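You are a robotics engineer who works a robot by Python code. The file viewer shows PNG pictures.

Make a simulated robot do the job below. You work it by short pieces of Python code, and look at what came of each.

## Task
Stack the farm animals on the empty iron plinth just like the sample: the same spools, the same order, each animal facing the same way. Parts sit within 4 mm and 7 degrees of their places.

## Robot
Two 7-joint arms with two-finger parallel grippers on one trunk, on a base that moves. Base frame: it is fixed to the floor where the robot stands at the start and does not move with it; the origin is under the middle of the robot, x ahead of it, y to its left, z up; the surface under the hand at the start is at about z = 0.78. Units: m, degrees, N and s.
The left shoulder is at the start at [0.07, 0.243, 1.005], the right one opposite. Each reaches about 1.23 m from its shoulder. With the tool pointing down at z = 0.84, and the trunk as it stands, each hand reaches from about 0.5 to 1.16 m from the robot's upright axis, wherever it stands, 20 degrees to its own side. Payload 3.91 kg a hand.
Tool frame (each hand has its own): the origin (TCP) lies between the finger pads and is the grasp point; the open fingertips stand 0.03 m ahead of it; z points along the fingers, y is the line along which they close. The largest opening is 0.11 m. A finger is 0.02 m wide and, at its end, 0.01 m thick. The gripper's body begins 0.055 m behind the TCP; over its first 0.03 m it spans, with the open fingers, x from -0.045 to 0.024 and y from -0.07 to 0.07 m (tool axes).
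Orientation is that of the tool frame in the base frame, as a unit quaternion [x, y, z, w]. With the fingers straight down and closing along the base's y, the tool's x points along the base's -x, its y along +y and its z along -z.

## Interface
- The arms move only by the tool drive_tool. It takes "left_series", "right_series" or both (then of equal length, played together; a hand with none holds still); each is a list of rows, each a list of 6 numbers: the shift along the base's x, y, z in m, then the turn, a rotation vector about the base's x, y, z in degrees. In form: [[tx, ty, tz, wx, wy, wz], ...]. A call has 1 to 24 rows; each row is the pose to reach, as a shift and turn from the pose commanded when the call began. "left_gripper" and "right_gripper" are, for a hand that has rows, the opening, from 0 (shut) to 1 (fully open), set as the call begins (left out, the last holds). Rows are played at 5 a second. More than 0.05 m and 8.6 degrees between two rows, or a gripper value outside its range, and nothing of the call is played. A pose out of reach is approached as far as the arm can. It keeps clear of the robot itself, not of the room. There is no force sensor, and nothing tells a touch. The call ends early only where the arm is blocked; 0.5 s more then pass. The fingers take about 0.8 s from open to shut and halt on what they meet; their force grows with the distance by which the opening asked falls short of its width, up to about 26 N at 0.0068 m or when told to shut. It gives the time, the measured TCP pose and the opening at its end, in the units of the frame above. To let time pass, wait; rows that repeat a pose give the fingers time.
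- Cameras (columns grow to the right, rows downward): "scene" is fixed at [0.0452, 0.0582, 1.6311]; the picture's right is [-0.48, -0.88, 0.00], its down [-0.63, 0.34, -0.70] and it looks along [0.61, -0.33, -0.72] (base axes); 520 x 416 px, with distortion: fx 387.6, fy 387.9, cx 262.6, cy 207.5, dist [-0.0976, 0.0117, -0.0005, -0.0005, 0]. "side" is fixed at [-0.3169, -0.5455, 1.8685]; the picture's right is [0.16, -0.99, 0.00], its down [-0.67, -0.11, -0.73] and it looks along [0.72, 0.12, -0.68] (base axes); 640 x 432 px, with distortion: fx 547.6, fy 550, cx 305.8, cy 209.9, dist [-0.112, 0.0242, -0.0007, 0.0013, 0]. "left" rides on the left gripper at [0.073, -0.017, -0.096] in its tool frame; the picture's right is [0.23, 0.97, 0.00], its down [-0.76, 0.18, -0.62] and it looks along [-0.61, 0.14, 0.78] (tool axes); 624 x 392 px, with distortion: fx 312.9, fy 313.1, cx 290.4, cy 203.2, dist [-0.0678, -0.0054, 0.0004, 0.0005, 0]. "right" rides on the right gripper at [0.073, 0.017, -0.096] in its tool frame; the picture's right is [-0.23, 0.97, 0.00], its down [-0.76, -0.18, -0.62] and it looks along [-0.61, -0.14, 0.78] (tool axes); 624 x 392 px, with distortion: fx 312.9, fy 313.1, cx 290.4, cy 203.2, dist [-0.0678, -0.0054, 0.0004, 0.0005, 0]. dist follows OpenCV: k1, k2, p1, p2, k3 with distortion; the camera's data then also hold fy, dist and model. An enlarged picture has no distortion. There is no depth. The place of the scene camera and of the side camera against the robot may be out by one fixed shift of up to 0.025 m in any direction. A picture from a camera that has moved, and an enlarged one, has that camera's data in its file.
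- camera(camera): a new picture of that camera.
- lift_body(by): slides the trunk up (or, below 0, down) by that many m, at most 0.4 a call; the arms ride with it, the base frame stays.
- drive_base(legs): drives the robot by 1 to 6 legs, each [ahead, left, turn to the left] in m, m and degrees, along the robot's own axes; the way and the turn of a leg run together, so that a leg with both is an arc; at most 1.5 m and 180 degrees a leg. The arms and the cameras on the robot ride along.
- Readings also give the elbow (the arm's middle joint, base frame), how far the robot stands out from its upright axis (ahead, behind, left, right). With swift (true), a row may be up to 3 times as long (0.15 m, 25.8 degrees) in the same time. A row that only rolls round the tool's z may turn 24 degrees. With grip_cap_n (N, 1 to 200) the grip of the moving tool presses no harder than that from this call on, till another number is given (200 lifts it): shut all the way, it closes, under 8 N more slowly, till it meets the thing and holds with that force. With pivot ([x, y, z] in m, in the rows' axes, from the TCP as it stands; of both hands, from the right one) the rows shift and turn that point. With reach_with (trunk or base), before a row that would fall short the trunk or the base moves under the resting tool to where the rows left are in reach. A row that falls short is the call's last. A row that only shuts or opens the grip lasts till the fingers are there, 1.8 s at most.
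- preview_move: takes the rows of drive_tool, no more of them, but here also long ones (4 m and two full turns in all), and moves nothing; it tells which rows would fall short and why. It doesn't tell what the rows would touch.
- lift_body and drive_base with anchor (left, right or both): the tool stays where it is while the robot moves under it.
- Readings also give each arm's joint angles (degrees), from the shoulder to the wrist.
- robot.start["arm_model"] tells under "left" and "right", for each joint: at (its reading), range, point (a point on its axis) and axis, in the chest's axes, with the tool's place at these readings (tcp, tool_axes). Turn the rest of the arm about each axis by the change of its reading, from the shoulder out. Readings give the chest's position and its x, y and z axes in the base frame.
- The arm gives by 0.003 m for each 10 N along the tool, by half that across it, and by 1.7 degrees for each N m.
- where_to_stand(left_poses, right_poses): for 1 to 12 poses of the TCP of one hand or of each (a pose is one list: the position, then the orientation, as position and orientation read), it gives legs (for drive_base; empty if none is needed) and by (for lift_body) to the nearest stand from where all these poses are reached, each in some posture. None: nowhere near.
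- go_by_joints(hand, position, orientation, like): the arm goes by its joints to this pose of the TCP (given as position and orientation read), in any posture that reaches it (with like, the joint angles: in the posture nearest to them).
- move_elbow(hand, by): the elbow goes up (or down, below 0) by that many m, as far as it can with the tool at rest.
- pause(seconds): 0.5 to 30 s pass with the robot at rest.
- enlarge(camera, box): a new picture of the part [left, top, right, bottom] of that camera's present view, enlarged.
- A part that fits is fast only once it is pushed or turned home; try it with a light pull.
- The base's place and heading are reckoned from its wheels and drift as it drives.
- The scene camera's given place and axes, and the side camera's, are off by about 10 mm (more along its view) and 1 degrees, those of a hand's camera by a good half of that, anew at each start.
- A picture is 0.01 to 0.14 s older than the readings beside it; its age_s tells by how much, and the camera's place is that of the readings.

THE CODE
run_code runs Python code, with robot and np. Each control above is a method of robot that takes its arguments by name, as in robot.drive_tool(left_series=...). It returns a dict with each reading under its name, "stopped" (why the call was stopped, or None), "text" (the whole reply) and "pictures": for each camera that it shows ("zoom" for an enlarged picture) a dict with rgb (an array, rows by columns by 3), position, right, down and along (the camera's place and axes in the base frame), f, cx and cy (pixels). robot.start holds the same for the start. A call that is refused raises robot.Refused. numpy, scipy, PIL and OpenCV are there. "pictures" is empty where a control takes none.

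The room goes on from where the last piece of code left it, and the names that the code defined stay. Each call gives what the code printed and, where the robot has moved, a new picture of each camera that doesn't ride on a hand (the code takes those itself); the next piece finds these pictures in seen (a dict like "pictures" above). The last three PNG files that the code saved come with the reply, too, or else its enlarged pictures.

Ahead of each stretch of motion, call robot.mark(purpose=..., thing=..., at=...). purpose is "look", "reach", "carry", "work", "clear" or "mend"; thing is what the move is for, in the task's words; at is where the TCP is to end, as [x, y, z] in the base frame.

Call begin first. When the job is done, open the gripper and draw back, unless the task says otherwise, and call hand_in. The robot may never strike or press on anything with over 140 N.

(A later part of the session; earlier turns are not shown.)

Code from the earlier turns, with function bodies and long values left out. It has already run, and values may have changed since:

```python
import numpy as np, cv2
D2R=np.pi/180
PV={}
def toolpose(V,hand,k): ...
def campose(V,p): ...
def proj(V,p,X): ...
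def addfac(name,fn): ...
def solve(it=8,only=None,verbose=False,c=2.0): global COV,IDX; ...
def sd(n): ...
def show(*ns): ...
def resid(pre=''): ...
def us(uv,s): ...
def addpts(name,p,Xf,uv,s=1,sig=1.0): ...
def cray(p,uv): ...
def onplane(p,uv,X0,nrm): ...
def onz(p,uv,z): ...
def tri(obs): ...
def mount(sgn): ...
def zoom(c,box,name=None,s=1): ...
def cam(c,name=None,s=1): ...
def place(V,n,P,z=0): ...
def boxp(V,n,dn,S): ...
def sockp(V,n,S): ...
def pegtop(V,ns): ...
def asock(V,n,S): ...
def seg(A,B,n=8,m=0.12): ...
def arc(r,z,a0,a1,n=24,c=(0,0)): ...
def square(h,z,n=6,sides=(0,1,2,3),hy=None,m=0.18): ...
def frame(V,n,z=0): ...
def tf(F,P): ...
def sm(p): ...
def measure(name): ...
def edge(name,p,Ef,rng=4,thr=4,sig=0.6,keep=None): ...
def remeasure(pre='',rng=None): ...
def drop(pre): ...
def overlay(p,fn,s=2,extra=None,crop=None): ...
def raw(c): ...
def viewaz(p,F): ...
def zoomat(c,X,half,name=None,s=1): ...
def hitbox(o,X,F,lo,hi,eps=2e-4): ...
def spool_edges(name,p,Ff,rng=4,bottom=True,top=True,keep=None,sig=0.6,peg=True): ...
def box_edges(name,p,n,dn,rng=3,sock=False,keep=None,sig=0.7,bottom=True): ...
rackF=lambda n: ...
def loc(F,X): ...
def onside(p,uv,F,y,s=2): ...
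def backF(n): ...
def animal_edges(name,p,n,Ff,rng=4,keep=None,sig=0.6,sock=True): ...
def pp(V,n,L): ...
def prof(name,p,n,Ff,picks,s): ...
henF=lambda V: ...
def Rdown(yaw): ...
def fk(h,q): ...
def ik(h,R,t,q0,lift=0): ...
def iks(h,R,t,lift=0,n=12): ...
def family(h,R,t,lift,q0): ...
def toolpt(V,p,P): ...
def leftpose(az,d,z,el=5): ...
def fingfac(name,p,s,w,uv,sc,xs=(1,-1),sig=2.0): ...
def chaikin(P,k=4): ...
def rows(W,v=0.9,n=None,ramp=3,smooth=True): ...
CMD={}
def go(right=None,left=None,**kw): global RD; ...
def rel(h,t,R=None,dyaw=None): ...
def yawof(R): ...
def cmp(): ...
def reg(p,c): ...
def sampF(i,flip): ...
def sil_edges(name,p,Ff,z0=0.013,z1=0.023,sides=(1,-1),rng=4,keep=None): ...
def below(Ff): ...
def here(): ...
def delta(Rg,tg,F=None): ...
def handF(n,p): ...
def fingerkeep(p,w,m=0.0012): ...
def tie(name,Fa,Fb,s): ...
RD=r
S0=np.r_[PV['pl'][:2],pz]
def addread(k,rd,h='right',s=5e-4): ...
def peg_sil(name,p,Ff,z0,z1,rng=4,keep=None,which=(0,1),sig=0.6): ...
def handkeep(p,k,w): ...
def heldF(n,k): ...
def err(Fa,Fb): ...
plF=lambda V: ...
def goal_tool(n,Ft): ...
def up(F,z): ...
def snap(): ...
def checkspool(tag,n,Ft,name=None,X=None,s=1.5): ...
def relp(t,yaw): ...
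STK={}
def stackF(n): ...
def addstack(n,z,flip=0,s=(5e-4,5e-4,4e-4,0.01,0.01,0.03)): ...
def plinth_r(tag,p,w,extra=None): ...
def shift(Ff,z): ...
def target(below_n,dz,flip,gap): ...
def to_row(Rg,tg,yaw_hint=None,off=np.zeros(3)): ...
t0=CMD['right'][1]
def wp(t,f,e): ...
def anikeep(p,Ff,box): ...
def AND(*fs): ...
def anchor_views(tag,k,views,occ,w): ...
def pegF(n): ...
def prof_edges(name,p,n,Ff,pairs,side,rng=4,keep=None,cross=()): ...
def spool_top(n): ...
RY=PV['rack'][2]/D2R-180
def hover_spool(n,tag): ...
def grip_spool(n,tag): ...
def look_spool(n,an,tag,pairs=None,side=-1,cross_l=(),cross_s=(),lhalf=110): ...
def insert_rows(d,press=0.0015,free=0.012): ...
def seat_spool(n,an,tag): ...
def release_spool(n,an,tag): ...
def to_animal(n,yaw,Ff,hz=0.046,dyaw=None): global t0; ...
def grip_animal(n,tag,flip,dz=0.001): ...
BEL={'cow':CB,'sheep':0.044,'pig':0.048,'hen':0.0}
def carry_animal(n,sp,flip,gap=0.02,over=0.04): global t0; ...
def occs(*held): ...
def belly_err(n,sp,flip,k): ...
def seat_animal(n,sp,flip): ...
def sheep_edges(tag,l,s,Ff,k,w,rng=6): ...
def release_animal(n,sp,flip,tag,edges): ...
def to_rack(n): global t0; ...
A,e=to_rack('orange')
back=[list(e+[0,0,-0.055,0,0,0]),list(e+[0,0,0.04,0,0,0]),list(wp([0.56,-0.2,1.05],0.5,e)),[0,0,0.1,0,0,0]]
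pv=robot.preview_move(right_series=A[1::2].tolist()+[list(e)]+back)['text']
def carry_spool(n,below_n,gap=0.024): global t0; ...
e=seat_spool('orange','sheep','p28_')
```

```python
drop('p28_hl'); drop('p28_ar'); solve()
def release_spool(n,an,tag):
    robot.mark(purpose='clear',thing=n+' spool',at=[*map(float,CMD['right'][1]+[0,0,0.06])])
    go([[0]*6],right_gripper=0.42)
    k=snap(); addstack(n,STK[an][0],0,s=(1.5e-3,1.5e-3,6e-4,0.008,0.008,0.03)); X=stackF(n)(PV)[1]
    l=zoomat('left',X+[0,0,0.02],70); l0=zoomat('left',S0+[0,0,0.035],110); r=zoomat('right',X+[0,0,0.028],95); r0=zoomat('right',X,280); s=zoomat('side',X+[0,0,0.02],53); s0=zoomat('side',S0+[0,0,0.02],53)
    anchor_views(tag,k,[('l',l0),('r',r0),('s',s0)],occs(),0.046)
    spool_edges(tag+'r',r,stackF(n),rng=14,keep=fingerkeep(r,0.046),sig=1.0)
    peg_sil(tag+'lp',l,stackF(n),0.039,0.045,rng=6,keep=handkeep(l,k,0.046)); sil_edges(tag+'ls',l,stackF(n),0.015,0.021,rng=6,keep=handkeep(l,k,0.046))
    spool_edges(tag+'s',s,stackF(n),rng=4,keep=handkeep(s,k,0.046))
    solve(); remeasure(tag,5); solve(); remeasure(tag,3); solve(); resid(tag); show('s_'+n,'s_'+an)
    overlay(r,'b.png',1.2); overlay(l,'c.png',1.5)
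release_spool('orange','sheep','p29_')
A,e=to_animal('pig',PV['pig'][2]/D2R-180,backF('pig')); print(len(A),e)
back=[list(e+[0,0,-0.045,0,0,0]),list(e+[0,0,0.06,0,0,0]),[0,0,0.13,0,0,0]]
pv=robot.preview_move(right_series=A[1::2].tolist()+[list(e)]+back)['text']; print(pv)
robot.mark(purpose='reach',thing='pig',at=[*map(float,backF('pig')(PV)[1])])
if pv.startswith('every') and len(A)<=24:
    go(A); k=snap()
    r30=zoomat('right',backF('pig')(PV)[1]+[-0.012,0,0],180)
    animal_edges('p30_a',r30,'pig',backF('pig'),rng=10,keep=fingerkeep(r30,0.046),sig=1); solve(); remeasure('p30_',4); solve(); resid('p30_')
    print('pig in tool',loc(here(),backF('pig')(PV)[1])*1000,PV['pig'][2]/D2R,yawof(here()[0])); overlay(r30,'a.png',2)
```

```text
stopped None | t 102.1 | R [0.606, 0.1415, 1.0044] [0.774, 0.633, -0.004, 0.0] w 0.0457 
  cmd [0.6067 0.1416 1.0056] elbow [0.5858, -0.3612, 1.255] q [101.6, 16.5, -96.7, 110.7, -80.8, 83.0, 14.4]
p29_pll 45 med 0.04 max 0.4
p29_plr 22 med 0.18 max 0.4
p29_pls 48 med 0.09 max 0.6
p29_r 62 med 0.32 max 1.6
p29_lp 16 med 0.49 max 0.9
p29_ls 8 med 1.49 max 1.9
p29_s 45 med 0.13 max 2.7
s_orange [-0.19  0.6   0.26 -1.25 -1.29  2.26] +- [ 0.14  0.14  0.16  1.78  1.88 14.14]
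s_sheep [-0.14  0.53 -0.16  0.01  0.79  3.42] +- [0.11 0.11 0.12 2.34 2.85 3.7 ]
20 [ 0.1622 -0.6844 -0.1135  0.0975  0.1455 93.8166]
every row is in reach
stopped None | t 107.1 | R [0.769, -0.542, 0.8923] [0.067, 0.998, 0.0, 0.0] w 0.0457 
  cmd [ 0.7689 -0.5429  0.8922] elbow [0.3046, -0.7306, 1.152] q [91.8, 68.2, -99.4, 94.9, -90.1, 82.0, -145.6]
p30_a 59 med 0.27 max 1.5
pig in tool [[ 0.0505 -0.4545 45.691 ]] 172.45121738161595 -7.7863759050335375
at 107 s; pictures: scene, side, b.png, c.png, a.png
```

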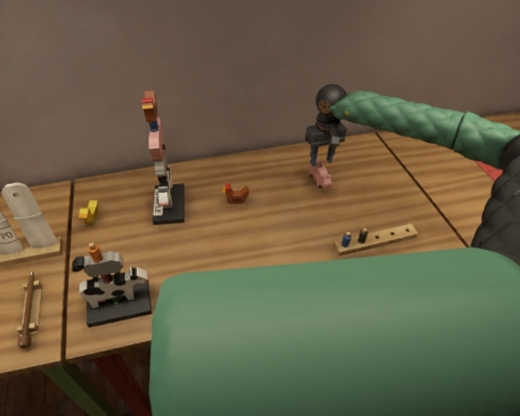

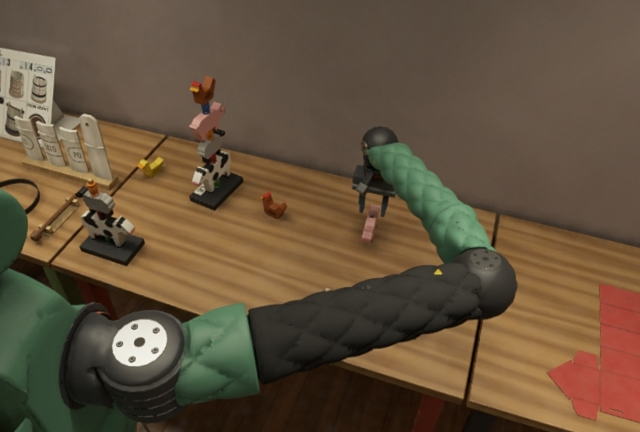

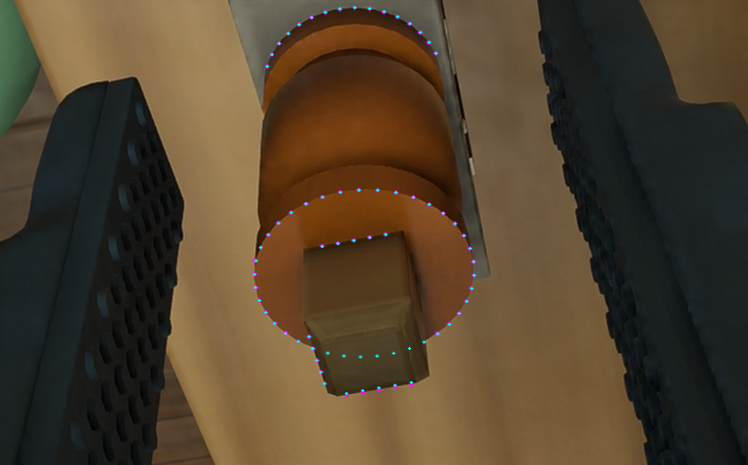

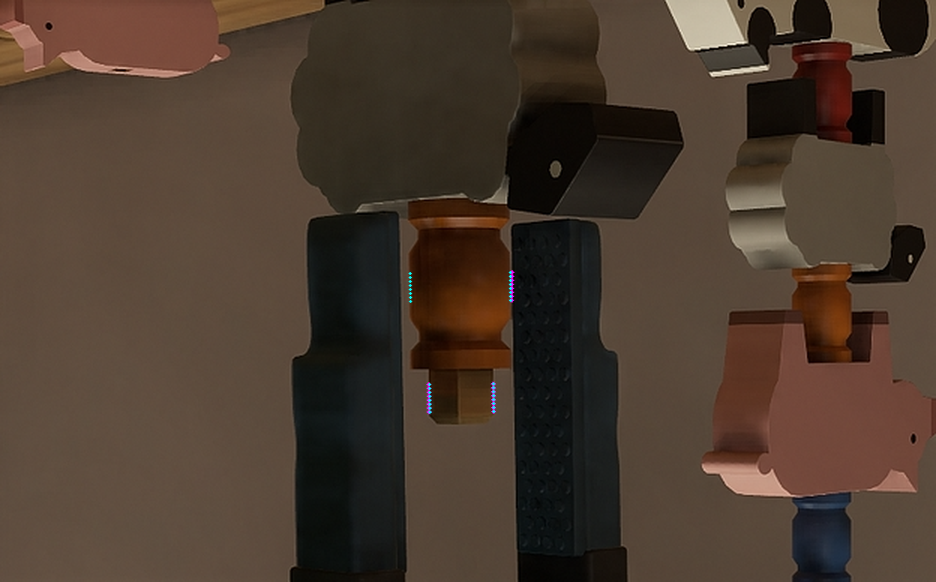

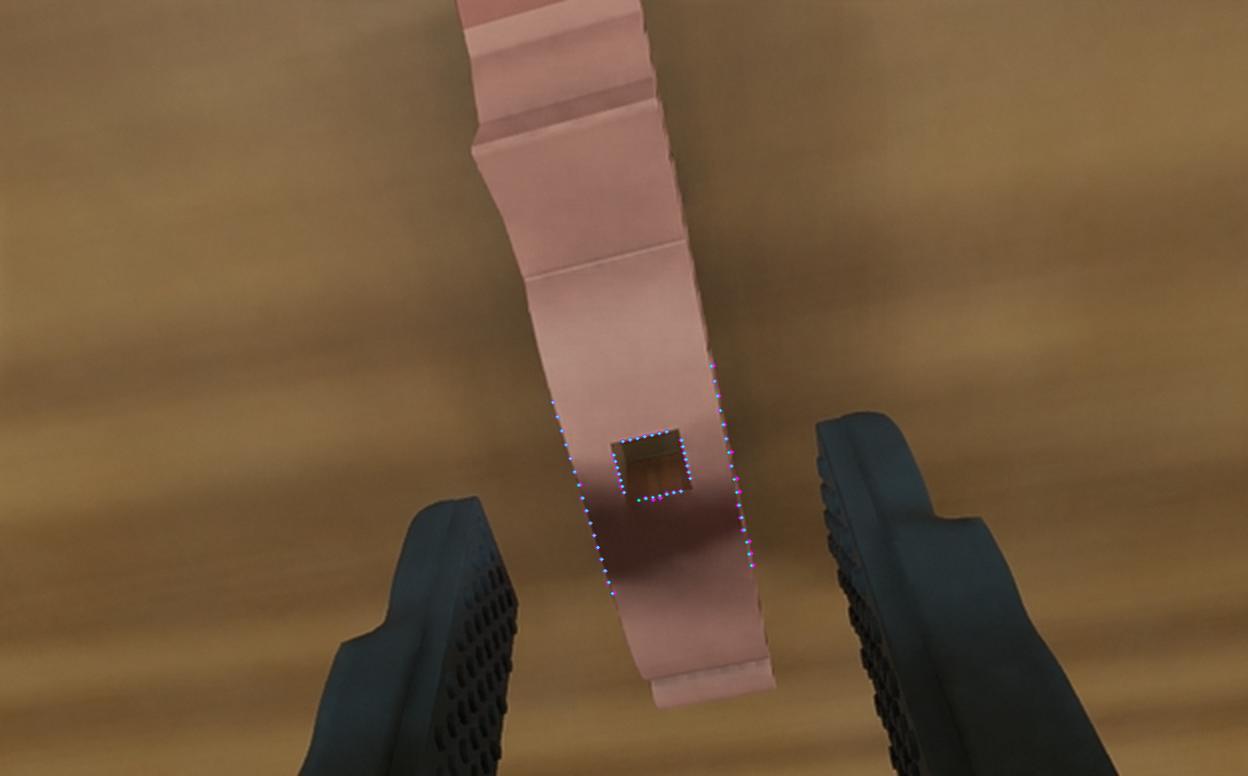

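```python
drop('p29_ls')
r31=grip_animal('pig','p31_',1)
A,tg=carry_animal('pig','orange',0)
pv=robot.preview_move(right_series=A[-24:].tolist())['text']; print(pv)
robot.mark(purpose='carry',thing='pig',at=[float(tg[0]),float(tg[1]),float(tg[2]-0.02)])
if pv.startswith('every') and len(A)<=24 and abs(RD['right_grip_width']-0.0237)<0.002:
    go(A)
    k=snap(); X=pegF('orange')(PV)[1]
    l32=zoomat('left',X+[0,0,0.025],85,'a.png',2); l32b=zoomat('left',S0+[0,0,0.035],110)
    r32=zoomat('right',heldF('pig',k)(PV)[1]+[0,0.012,0],300,'b.png',2)
    s32=zoomat('side',X+[0,0,0.015],50,'c.png',2); s32b=zoomat('side',S0+[0,0,0.02],53)
```

```text
[-0.0002 -0.0004 -0.0447 -0.0921 -0.1619  0.2375]
stopped None | t 108.3 | R [0.7697, -0.5432, 0.8464] [0.062, 0.998, -0.001, 0.0] w 0.0457 
  cmd [ 0.7686 -0.5432  0.8475] elbow [0.3102, -0.7272, 1.1427] q [88.5, 67.6, -99.9, 93.9, -91.5, 78.6, -146.3]
stopped None | t 109.0 | R [0.7683, -0.5428, 0.8466] [0.062, 0.998, -0.003, 0.002] w 0.0237 
  cmd [ 0.7686 -0.5432  0.8475] elbow [0.3089, -0.729, 1.14] q [88.5, 67.7, -99.9, 94.2, -92.0, 78.4, -146.0]
p31_a 31 med 0.28 max 1.7
h_pig [ 0.18 -0.01  0.47 -5.74 -1.86 -3.76] +- [0.36 0.13 0.69 5.31 5.21 5.86]
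(array([-0.3216, -0.0162, -0.0049]), array([ 0.0007, -0.0517,  0.0895]))
[0.607  0.1408 1.0754] -101.30951947275202 [ -0.1616   0.684    0.228   -0.1087   0.2793 -93.9859]
23
[[ 0.0014 -0.0463  0.0483  0.0023 -0.006   2.0193]
 [ 0.     -0.0151  0.0444  0.0001 -0.0002  0.0579]
 [ 0.      0.      0.04    0.      0.      0.    ]
 [ 0.      0.      0.024   0.      0.      0.    ]
 [ 0.      0.      0.0088  0.      0.      0.    ]
 [ 0.      0.      0.      0.      0.      0.    ]]
[[  0.       0.       0.0157   0.       0.       0.    ]
 [ -0.0004   0.0004   0.0472   0.       0.       0.    ]
 [ -0.0039   0.0048   0.0939  -0.0004   0.001   -0.3295]
 [ -0.0189   0.0327   0.1284  -0.0064   0.0164  -5.5244]
 [ -0.0366   0.0669   0.1558  -0.014    0.0359 -12.0717]
 [ -0.055    0.1027   0.1803  -0.022    0.0565 -19.0123]]
every row is in reach
stopped None | t 114.7 | R [0.6072, 0.1406, 1.0751] [0.773, 0.634, -0.003, -0.002] w 0.0237 
  cmd [0.607  0.1408 1.0754] elbow [0.5724, -0.3628, 1.3144] q [107.7, 16.7, -95.7, 109.4, -74.1, 83.8, 12.4]
at 115 s; pictures: scene, side, a.png, b.png, c.png
```

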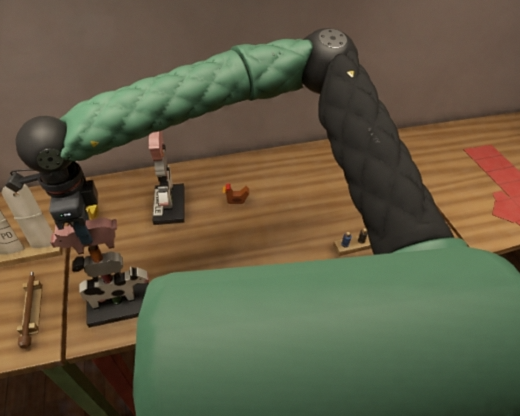

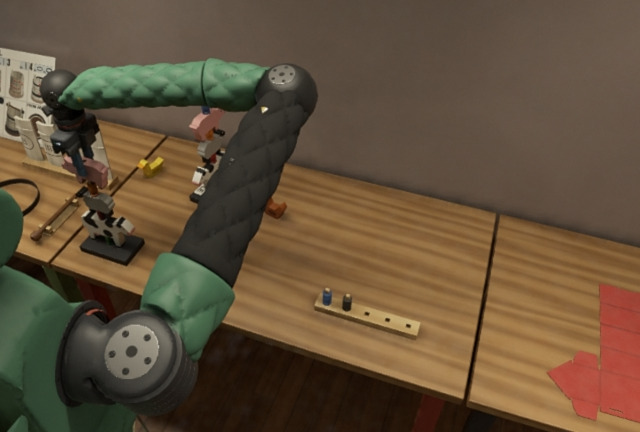

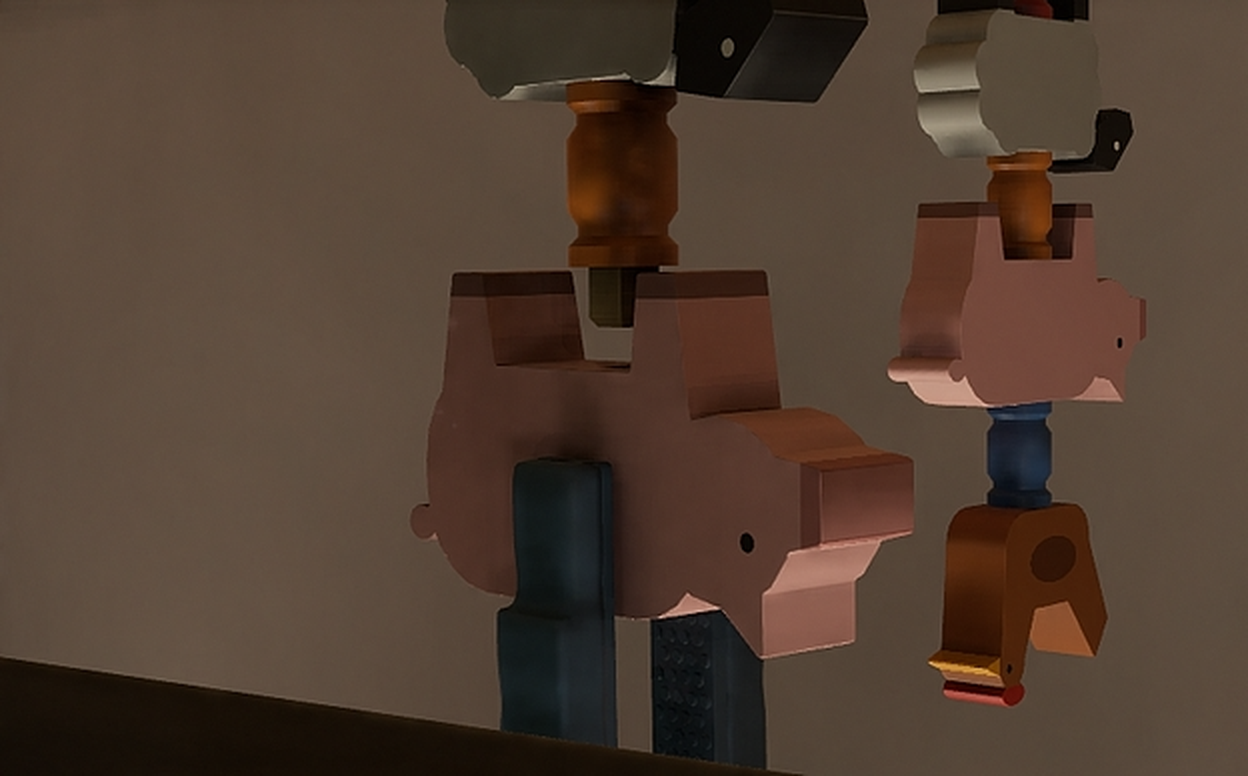

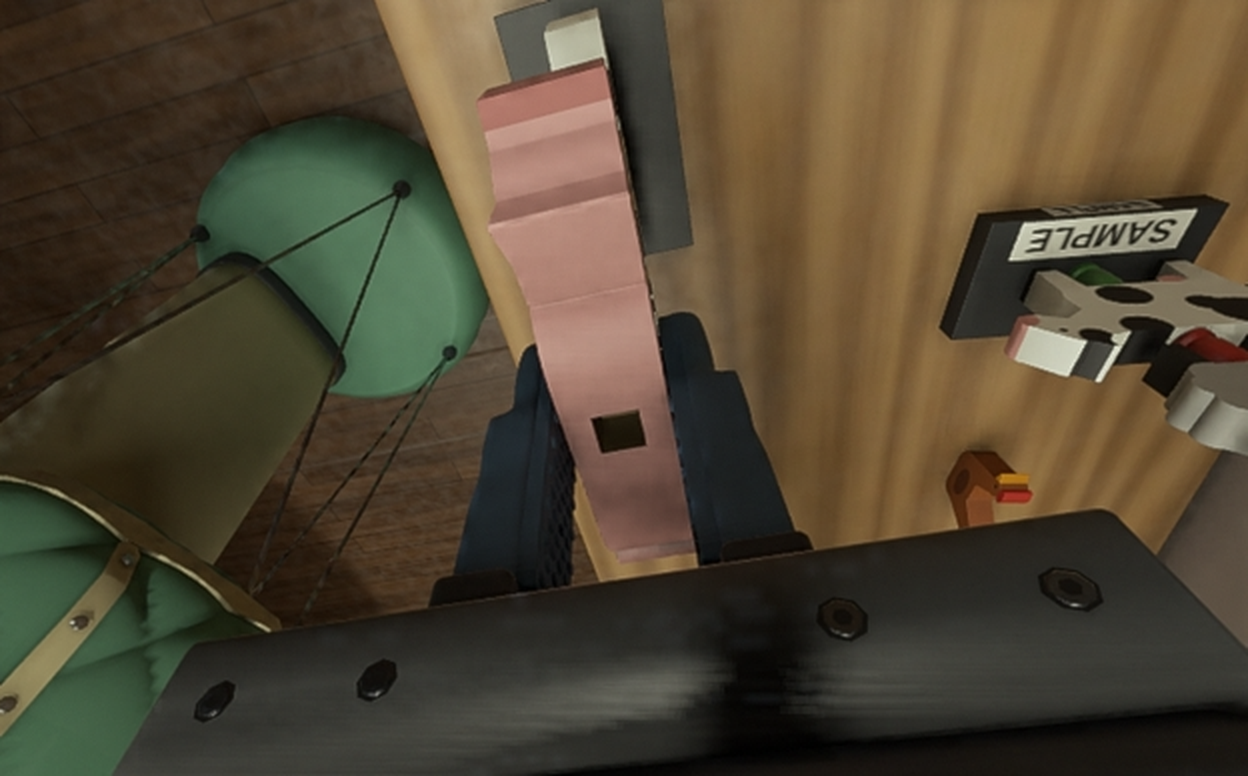

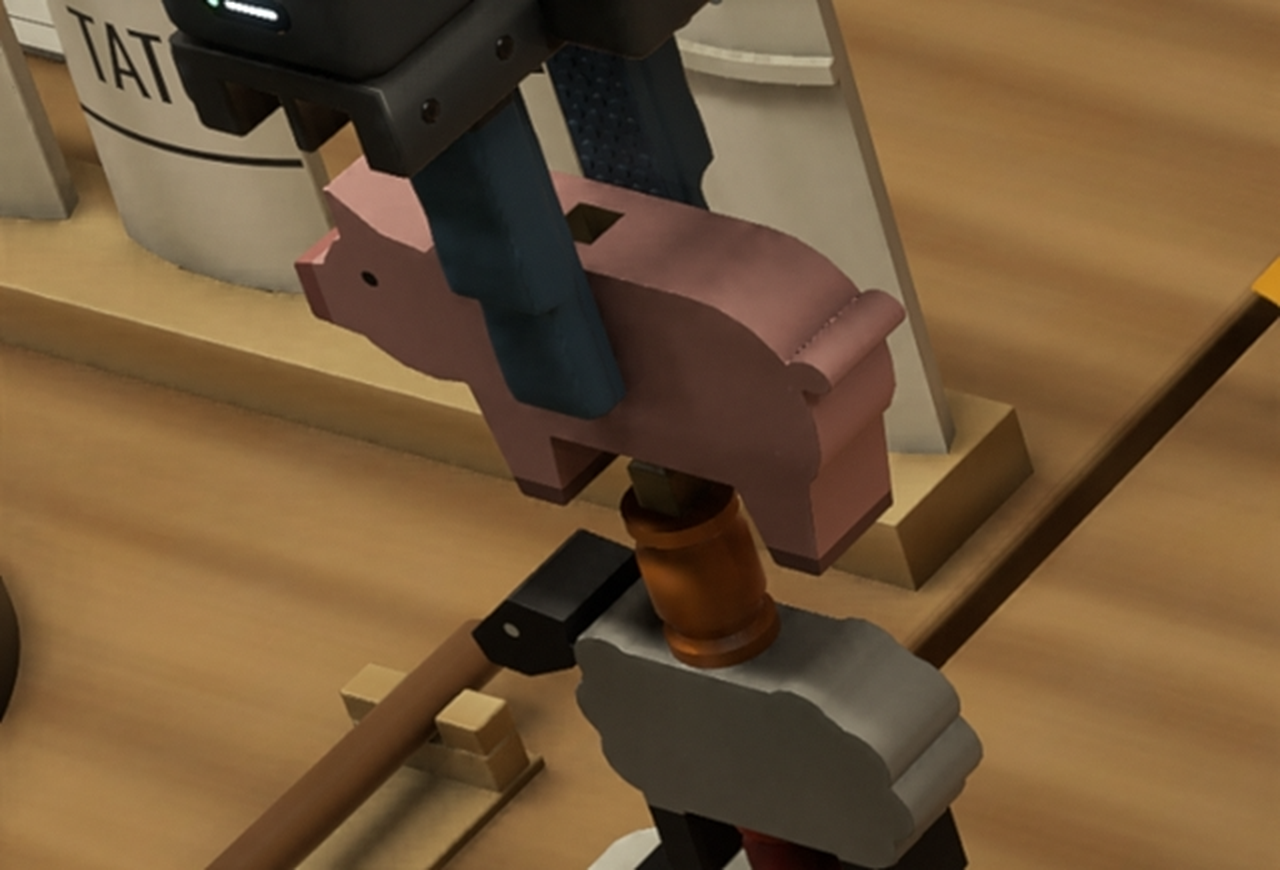

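```python
anchor_views('p32_',k,[('l',l32b),('r',r32),('s',s32b)],occs((heldF('pig',k),'pig')),0.0237)
animal_edges('p32_ar',r32,'pig',heldF('pig',k),rng=4,keep=fingerkeep(r32,0.023),sig=1); resid('p32_ar')
prof('p32_l',l32,'pig',heldF('pig',k),[('hro',1,(451,296)),('hri',1,(486,296)),('br',1,(497,365)),('bf',1,(631,372)),('hfi',1,(636,298)),('hfo',1,(678,298)),('hfo',-1,(768,294)),('eye',1,(747,543)),('fro',1,(453,273)),('hri',-1,(574,293))],2)
prof('p32_s',s32,'pig',heldF('pig',k),[('eye',1,(369,279)),('hfo',1,(517,480)),('hfi',1,(561,490)),('bf',1,(550,436)),('hri',1,(771,550)),('hro',1,(817,561)),('hro',-1,(891,494)),('fro',1,(819,575))],2)
animal_edges('p32_as',s32,'pig',heldF('pig',k),rng=4,keep=handkeep(s32,k,0.0237))
spool_edges('p32_sps',s32,stackF('orange'),top=False)
sil_edges('p32_ls',l32,stackF('orange'),0.015,0.021)
peg_sil('p32_pg',l32,stackF('orange'),0.038,0.045,which=(0,1),keep=anikeep(l32,heldF('pig',k),([.014,-.013,-.068],[.03,.013,-.04])))
solve(); remeasure('p32_',3); solve(); resid('p32_'); show('h_pig','s_orange','pig_bf','pig_br','rb')
belly_err('pig','orange',0,k)
overlay(l32,'a.png',1.5,extra=tf(heldF('pig',k)(PV),square(0.0053,-0.048)[:,0]))
lz=zoomat('left',X+[0,0,0.012],30,'b.png',1.5)
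```

```text
p32_ar 34 med 0.30 max 0.5
p32_pll 45 med 0.05 max 0.3
p32_plr 22 med 0.17 max 0.3
p32_pls 48 med 0.08 max 0.7
p32_ar 34 med 0.24 max 0.5
p32_l 20 med 0.34 max 1.6
p32_s 16 med 0.37 max 3.2
p32_as 24 med 0.16 max 3.5
p32_sps 16 med 0.34 max 0.6
p32_ls 16 med 0.23 max 0.4
p32_pg 8 med 0.29 max 0.3
h_pig [ 0.2  -0.03  0.47 -2.62 -1.36 -2.5 ] +- [0.26 0.12 0.63 2.72 2.93 3.19]
s_orange [-0.42  0.78  0.37  0.26  0.33  0.72] +- [ 0.12  0.12  0.14  1.69  1.79 14.  ]
pig_bf [ 14.8  -48.08] +- [0.35 0.29]
pig_br [-27.96 -48.04] +- [0.33 0.27]
rb [10.82] +- [0.03]
belly - spool top (array([ 0.8828, -0.094 , 19.6896]), array([ 0.1209,  0.125 , -0.0902]))
at 115 s; pictures: a.png, b.png
```

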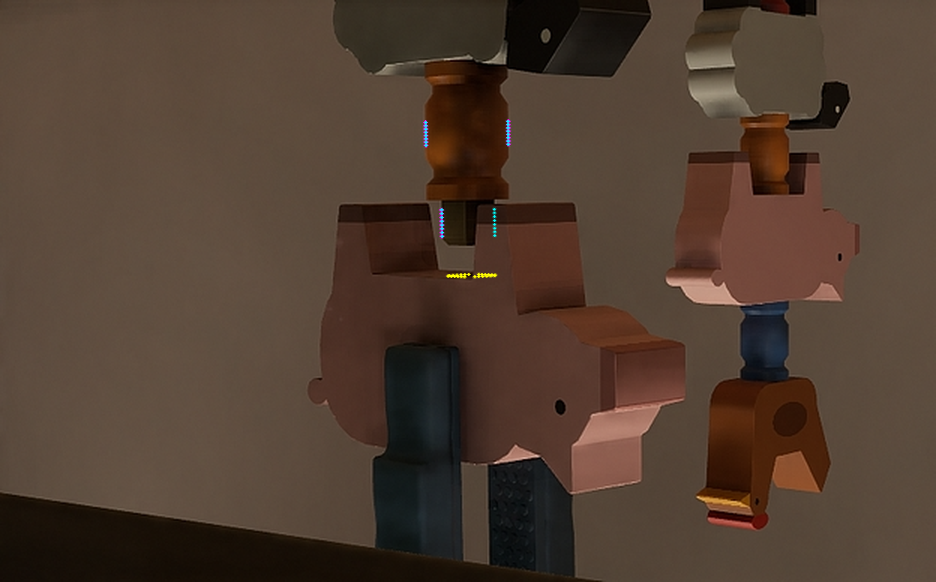

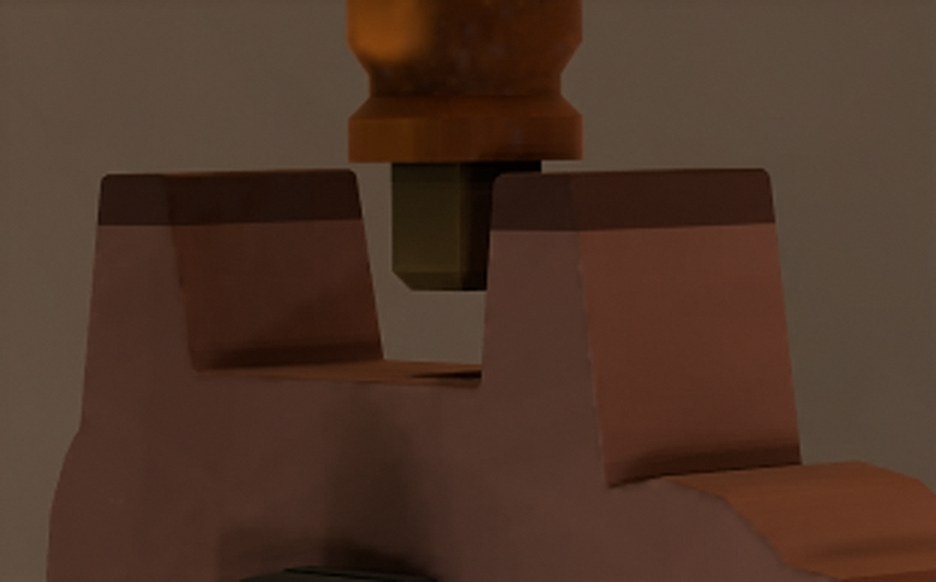

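```python
seat_animal('pig','orange',0)
k=snap(); X=pegF('orange')(PV)[1]
l33=zoomat('left',X+[0,0,0.015],85); l33b=zoomat('left',S0+[0,0,0.035],110); s33=zoomat('side',X+[0,0,0.01],50); s33b=zoomat('side',S0+[0,0,0.02],53)
anchor_views('p33_',k,[('l',l33b),('s',s33b)],occs((heldF('pig',k),'pig')),0.0237)
def pig_edges(tag,l,s,Ff,k,w,rng=6):
    prof_edges(tag+'cl',l,'pig',Ff,[('hro','hri'),('hfi','hfo'),('hfi','bf'),('hri','br'),('hro','fro')],1,rng,cross=['hfo'])
    prof_edges(tag+'cs',s,'pig',Ff,[('hfo','hfi'),('hri','hro'),('hfi','bf')],1,rng,cross=['hro'])
    animal_edges(tag+'as',s,'pig',Ff,rng=4,keep=handkeep(s,k,w))
pig_edges('p33_',l33,s33,heldF('pig',k),k,0.0237)
solve(); remeasure('p33_',3); solve(); resid('p33_'); belly_err('pig','orange',0,k)
overlay(l33,'a.png',1.5); overlay(s33,'b.png',1.5)
```

```text
[-0.001   0.0002 -0.0197 -0.1055 -0.1432  0.0489]
stopped None | t 116.3 | R [0.6059, 0.1411, 1.0554] [0.774, 0.634, -0.002, -0.001] w 0.0237 
  cmd [0.606  0.1409 1.0545] elbow [0.5772, -0.3628, 1.3022] q [106.6, 16.6, -96.6, 110.1, -75.7, 82.8, 13.0]
p33_pll 45 med 0.07 max 0.3
p33_pls 48 med 0.08 max 0.7
p33_cl 48 med 0.13 max 1.0
p33_cs 32 med 0.07 max 0.5
p33_as 24 med 0.13 max 3.6
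belly - spool top (array([-1.0636,  0.0635,  0.0615]), array([ 0.1208,  0.1167, -0.0319]))
at 116 s; pictures: scene, side, a.png, b.png
```

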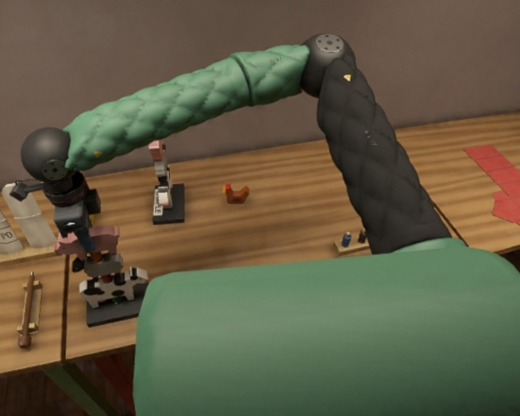

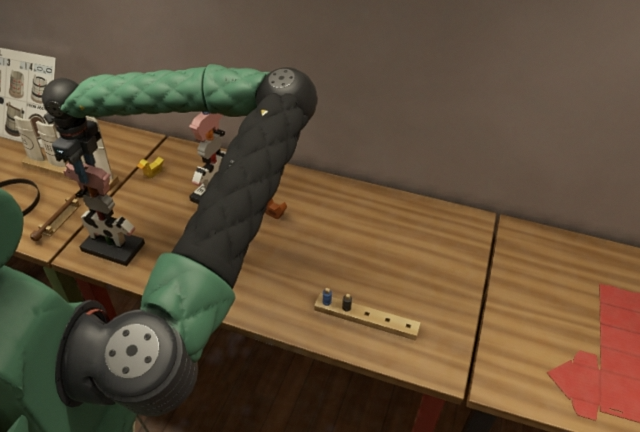

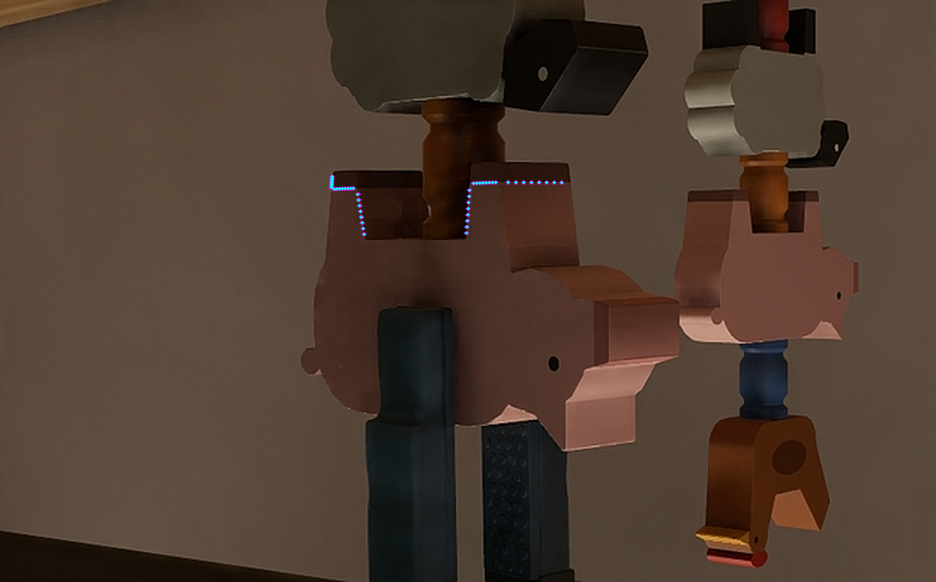

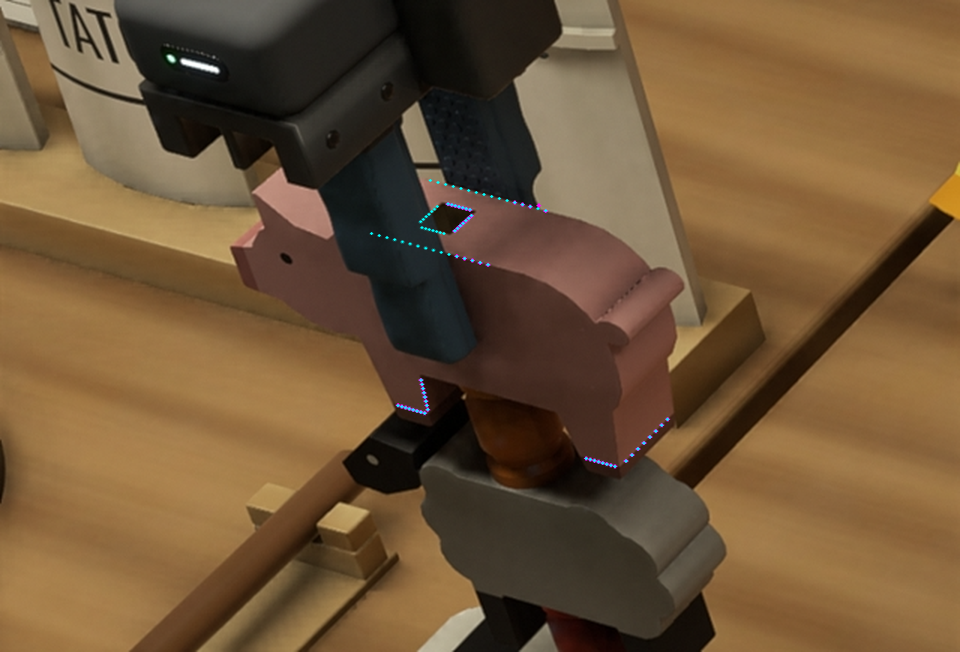

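```python
release_animal('pig','orange',0,'p34_',pig_edges)
def to_rack(n):
    global t0
    t0=CMD['right'][1]; tp=spool_top(n); e=to_row(Rdown(RY),tp+[0,0,0.055])
    return rows([wp(t0+[0,0,0.04],0,e),wp(t0+[0,0,0.062],0,e),wp([t0[0]-0.015,t0[1]-0.13,t0[2]+0.06],0.2,e),wp([0.55,-0.24,0.99],0.6,e),wp([tp[0]+0.008,tp[1]+0.04,0.935],1,e),e],v=0.9),e
A,e=to_rack('blue'); print(len(A)); print(A[:7,:3])
back=[list(e+[0,0,-0.055,0,0,0]),list(e+[0,0,0.04,0,0,0]),list(wp([0.56,-0.2,1.07],0.5,e)),[0,0,0.1,0,0,0]]
pv=robot.preview_move(right_series=A[1::2].tolist()+[list(e)]+back)['text']; print(pv)
robot.mark(purpose='reach',thing='blue spool',at=[*map(float,PV['blue'][:2]),0.836])
if pv.startswith('every') and len(A)<=24:
    go(A); m=hover_spool('blue','p35_')
    lw=zoomat('left',S0+[0,0,0.14],230,'b.png',1.5)
```

```text
stopped None | t 117.1 | R [0.6064, 0.1407, 1.054] [0.774, 0.634, -0.002, -0.001] w 0.0456 
  cmd [0.606  0.1409 1.0545] elbow [0.5768, -0.3615, 1.3005] q [106.5, 16.6, -96.7, 110.1, -75.7, 82.8, 13.0]
p34_pll 45 med 0.05 max 0.3
p34_pls 48 med 0.09 max 0.6
p34_plr 15 med 0.12 max 0.2
p34_cl 48 med 0.14 max 0.4
p34_cs 30 med 0.13 max 1.7
p34_as 51 med 0.23 max 0.7
p34_ar 60 med 0.18 max 1.2
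s_pig [ 0.24  1.2   0.12 -2.94  4.52  1.33] +- [0.18 0.17 0.18 2.   2.52 1.93]
18
[[ 0.      0.      0.0148]
 [ 0.      0.      0.0445]
 [-0.004  -0.0347  0.0607]
 [-0.0092 -0.0788  0.0602]
 [-0.0149 -0.1221  0.0517]
 [-0.0211 -0.164   0.0381]
 [-0.0274 -0.2048  0.0215]]
every row is in reach
stopped None | t 121.9 | R [0.5058, -0.4569, 0.8901] [0.773, 0.634, 0.0, 0.001] w 0.0456 
  cmd [ 0.5053 -0.4574  0.8902] elbow [0.1255, -0.7816, 1.1519] q [95.4, 87.8, -105.5, 132.6, -96.9, 82.3, -33.5]
p35_sp 68 med 0.18 max 2.1
blue moved [0.4286 0.2737 5.002 ] in tool [[-0.1804 -0.1154 55.4019]]
at 122 s; pictures: scene, side, c.png, a.png, b.png
```

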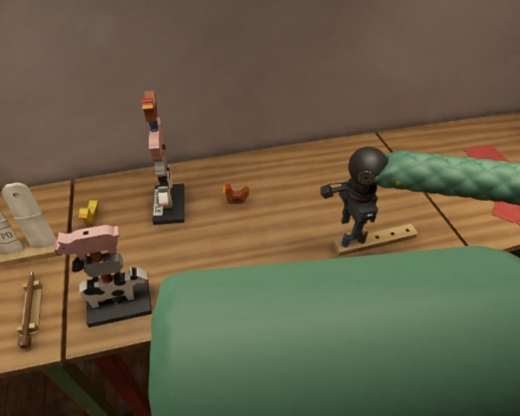

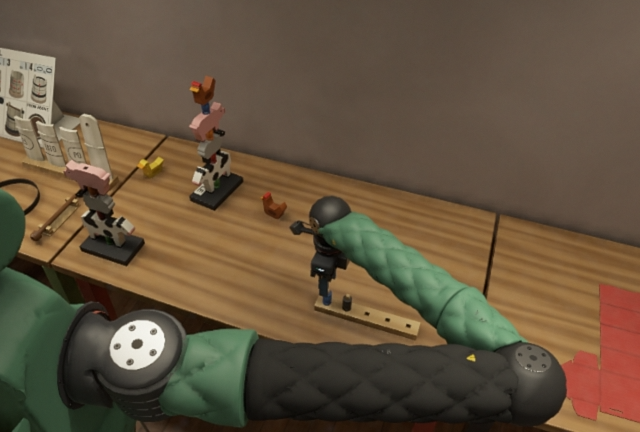

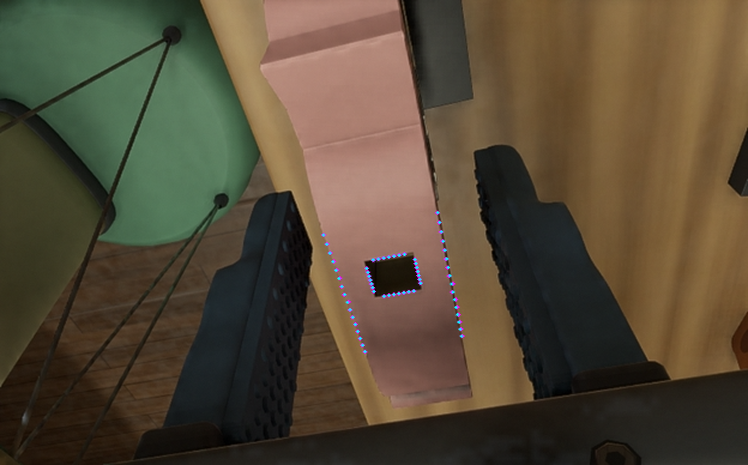

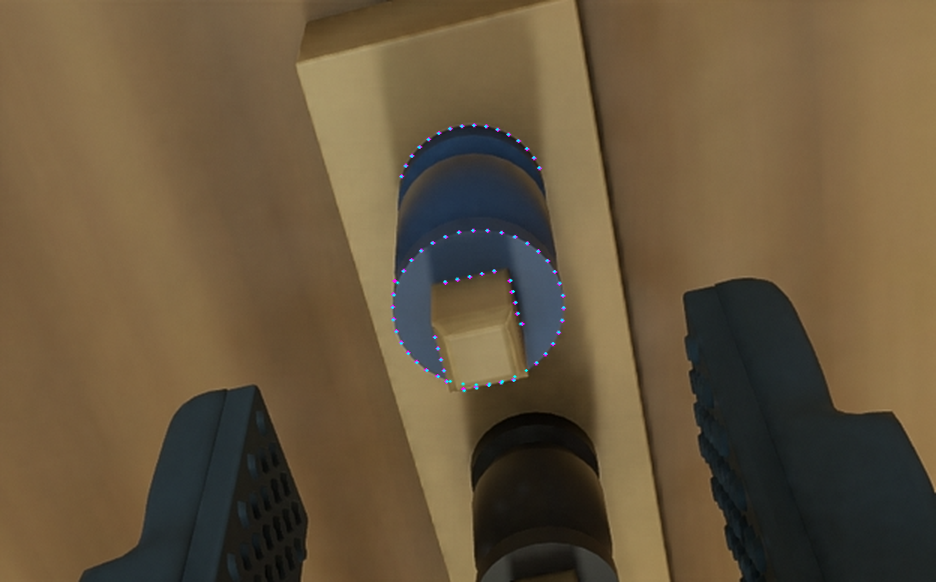

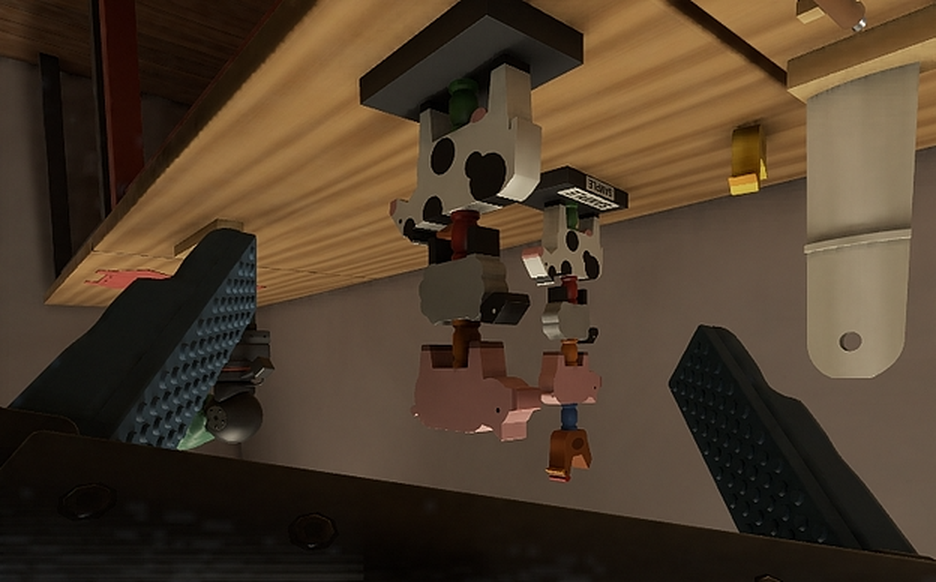

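```python
grip_spool('blue','p36_')
if abs(RD['right_grip_width']-0.021)<0.002 and carry_spool('blue','pig'):
    old=PV['s_pig'].copy(); drop('p34_c'); drop('p34_a')
    k=snap(); X=stackF('pig')(PV)[1]
    l37=zoomat('left',X+[0,0,-0.03],85); s37=zoomat('side',X+[0,0,-0.035],50); l37b=zoomat('left',S0+[0,0,0.035],110)
    anchor_views('p37b_',k,[('l',l37b)],occs(),0.021)
    PV['s_pig'][:]=old
    pig_edges('p37c_',l37,s37,stackF('pig'),k,0.021); solve(); remeasure('p37c_',3); solve(); resid('p37c_'); print(old*1000); show('s_pig')
    V37=look_spool('blue','pig','p37_')
```

```text
[-0.0001 -0.0001 -0.0544 -0.0317  0.0511 -0.0985]
stopped None | t 123.0 | R [0.5051, -0.4558, 0.8366] [0.773, 0.634, -0.001, 0.001] w 0.0456 
  cmd [ 0.5052 -0.4575  0.8358] elbow [0.1386, -0.78, 1.1474] q [90.5, 86.5, -107.6, 131.2, -101.6, 77.1, -32.6]
stopped None | t 123.7 | R [0.5055, -0.4557, 0.8364] [0.773, 0.634, -0.002, 0.0] w 0.0211 
  cmd [ 0.5052 -0.4575  0.8358] elbow [0.1362, -0.781, 1.146] q [90.5, 86.4, -107.6, 131.1, -101.5, 77.2, -32.7]
p36_h 43 med 0.24 max 1.2
h_blue [-0.37 -0.12 36.77  2.95  0.62 -1.63] +- [ 0.21  0.13  0.61  2.26  2.65 11.78]
(array([-0.2101,  0.5623,  0.2662]), array([-0.0555,  0.2167, -0.1806]))
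20
[[-0.0132 -0.1056  0.0185]
 [-0.0065 -0.0577  0.027 ]
 [-0.0019 -0.019   0.0247]
 [ 0.      0.      0.02  ]
 [ 0.      0.      0.007 ]
 [ 0.      0.      0.    ]]
every row is in reach
stopped None | t 128.9 | R [0.6069, 0.1414, 1.1158] [0.773, 0.634, -0.003, 0.0] w 0.0211 
  cmd [0.6067 0.1419 1.1156] elbow [0.5652, -0.3617, 1.3375] q [110.6, 16.7, -94.5, 108.4, -71.0, 85.3, 11.5]
p37c_cl 48 med 0.14 max 0.6
p37c_cs 32 med 0.13 max 0.4
p37c_as 58 med 0.20 max 0.5
[ 0.238   1.1981  0.1187 -2.9442  4.5032  1.3229]
s_pig [ 0.06  1.47  0.18 -4.35  3.62 -0.29] +- [0.22 0.2  0.22 2.04 2.55 2.07]
p37_pll 45 med 0.03 max 0.2
p37_pls 48 med 0.09 max 0.6
p37_plr 19 med 0.10 max 0.6
p37_ar 29 med 0.22 max 1.0
p37_as 55 med 0.14 max 0.7
p37_hr 29 med 0.40 max 1.8
p37_peg 16 med 0.15 max 0.2
p37_hl 16 med 0.15 max 0.4
s_pig [ 0.12  1.43  0.22 -2.24  4.91 -0.87] +- [0.15 0.15 0.16 1.37 2.22 1.93]
h_blue [-0.47 -0.12 37.02  1.64 -0.84 -2.78] +- [ 0.19  0.12  0.6   1.9   2.13 11.7 ]
spool - socket (array([ 0.7968, -1.2783, 23.2069]), array([0.3244, 0.2169, 0.126 ]))
at 129 s; pictures: scene, side, a.png, b.png, c.png
```

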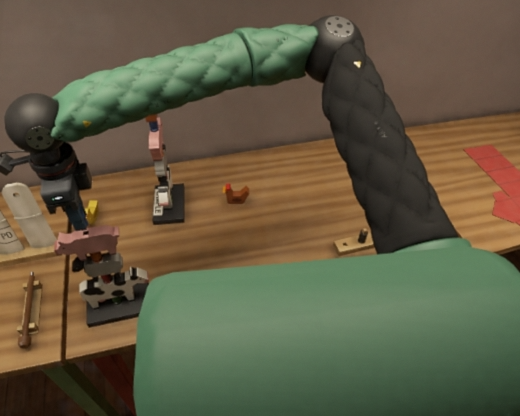

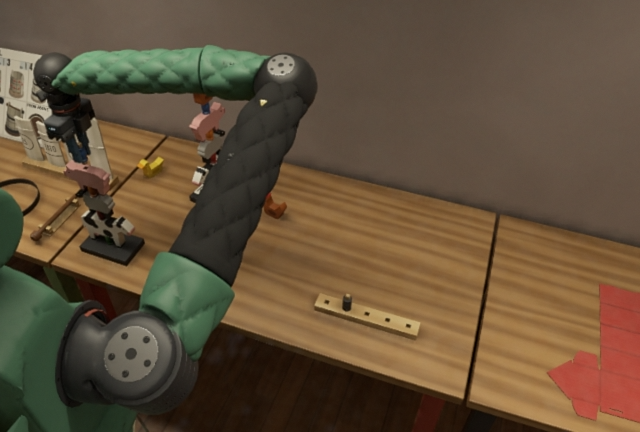

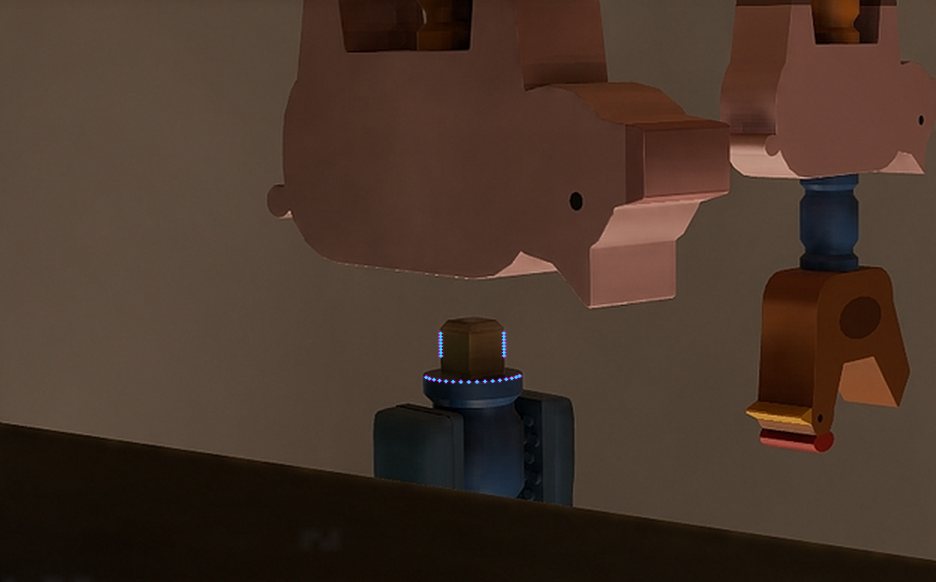

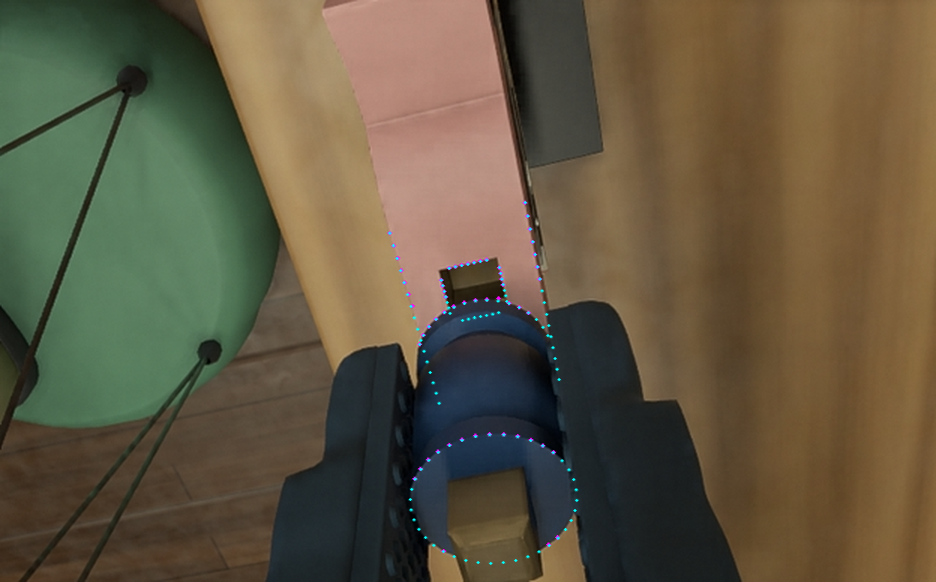

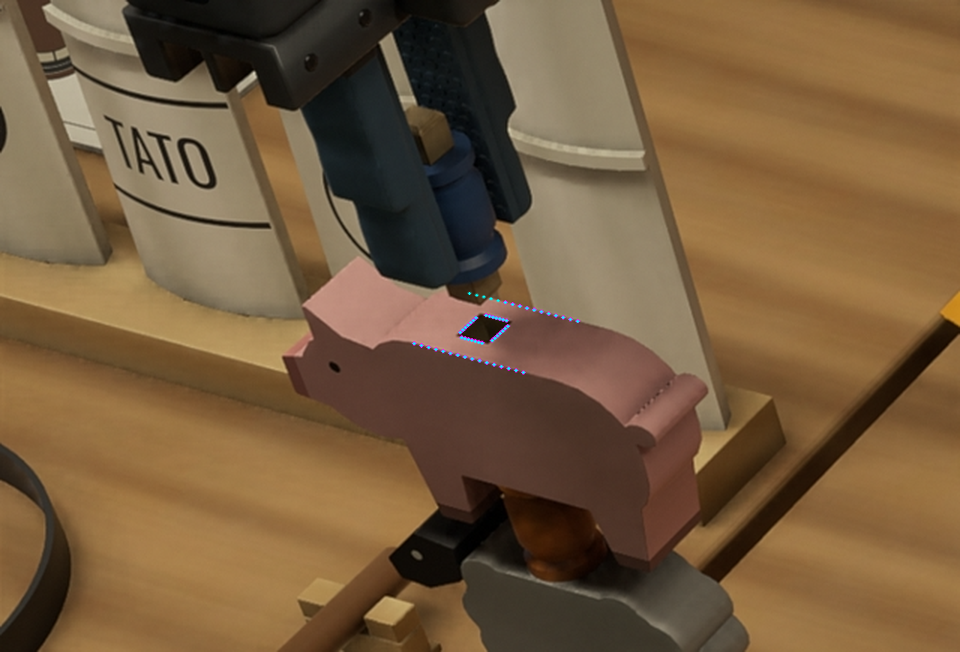

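```python
Rg,tg=goal_tool('blue',target('pig',0,0,0)); d=delta(Rg,tg); d[0]+=0.0004; print(d)
robot.mark(purpose='work',thing='blue spool',at=[*map(float,tg)])
go(insert_rows(d,press=0.001))
k=snap(); X=stackF('pig')(PV)[1]
l38=zoomat('left',X+[0,0,0.01],70); l38b=zoomat('left',S0+[0,0,0.035],110); s38=zoomat('side',X+[0,0,0.0],45); s38b=zoomat('side',S0+[0,0,0.02],53); r38=zoomat('right',X+[0,0.005,0.012],150,'c.png',1.2)
anchor_views('p38_',k,[('l',l38b),('s',s38b)],occs((heldF('blue',k),'sp')),0.021)
spool_edges('p38_hs',s38,heldF('blue',k),rng=5,keep=handkeep(s38,k,0.021))
edge('p38_hl',l38,lambda V:tf(heldF('blue',k)(V),arc(V['spd'][0],V['spd'][1],0.2,1.0,12)),rng=6)
solve(); remeasure('p38_',3); solve(); resid('p38_'); print('spool - socket',err(heldF('blue',k)(PV),stackF('pig')(PV)))
overlay(l38,'a.png',1.5); overlay(s38,'b.png',1.5)
```

```text
[-0.0005  0.0013 -0.0232 -0.0231 -0.147  -0.0767]
stopped None | t 130.5 | R [0.6078, 0.1424, 1.0921] [0.773, 0.634, 0.003, 0.003] w 0.0211 
  cmd [0.6063 0.1432 1.0914] elbow [0.5711, -0.3622, 1.3273] q [109.4, 16.5, -95.6, 109.3, -73.2, 83.9, 12.4]
p38_pll 45 med 0.04 max 0.2
p38_pls 48 med 0.09 max 0.5
p38_hs 30 med 0.44 max 1.3
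p38_hl 11 med 0.12 max 0.3
spool - socket (array([0.8152, 1.0245, 0.0105]), array([ 0.3807, -0.2403,  0.0765]))
at 131 s; pictures: scene, side, c.png, a.png, b.png
```

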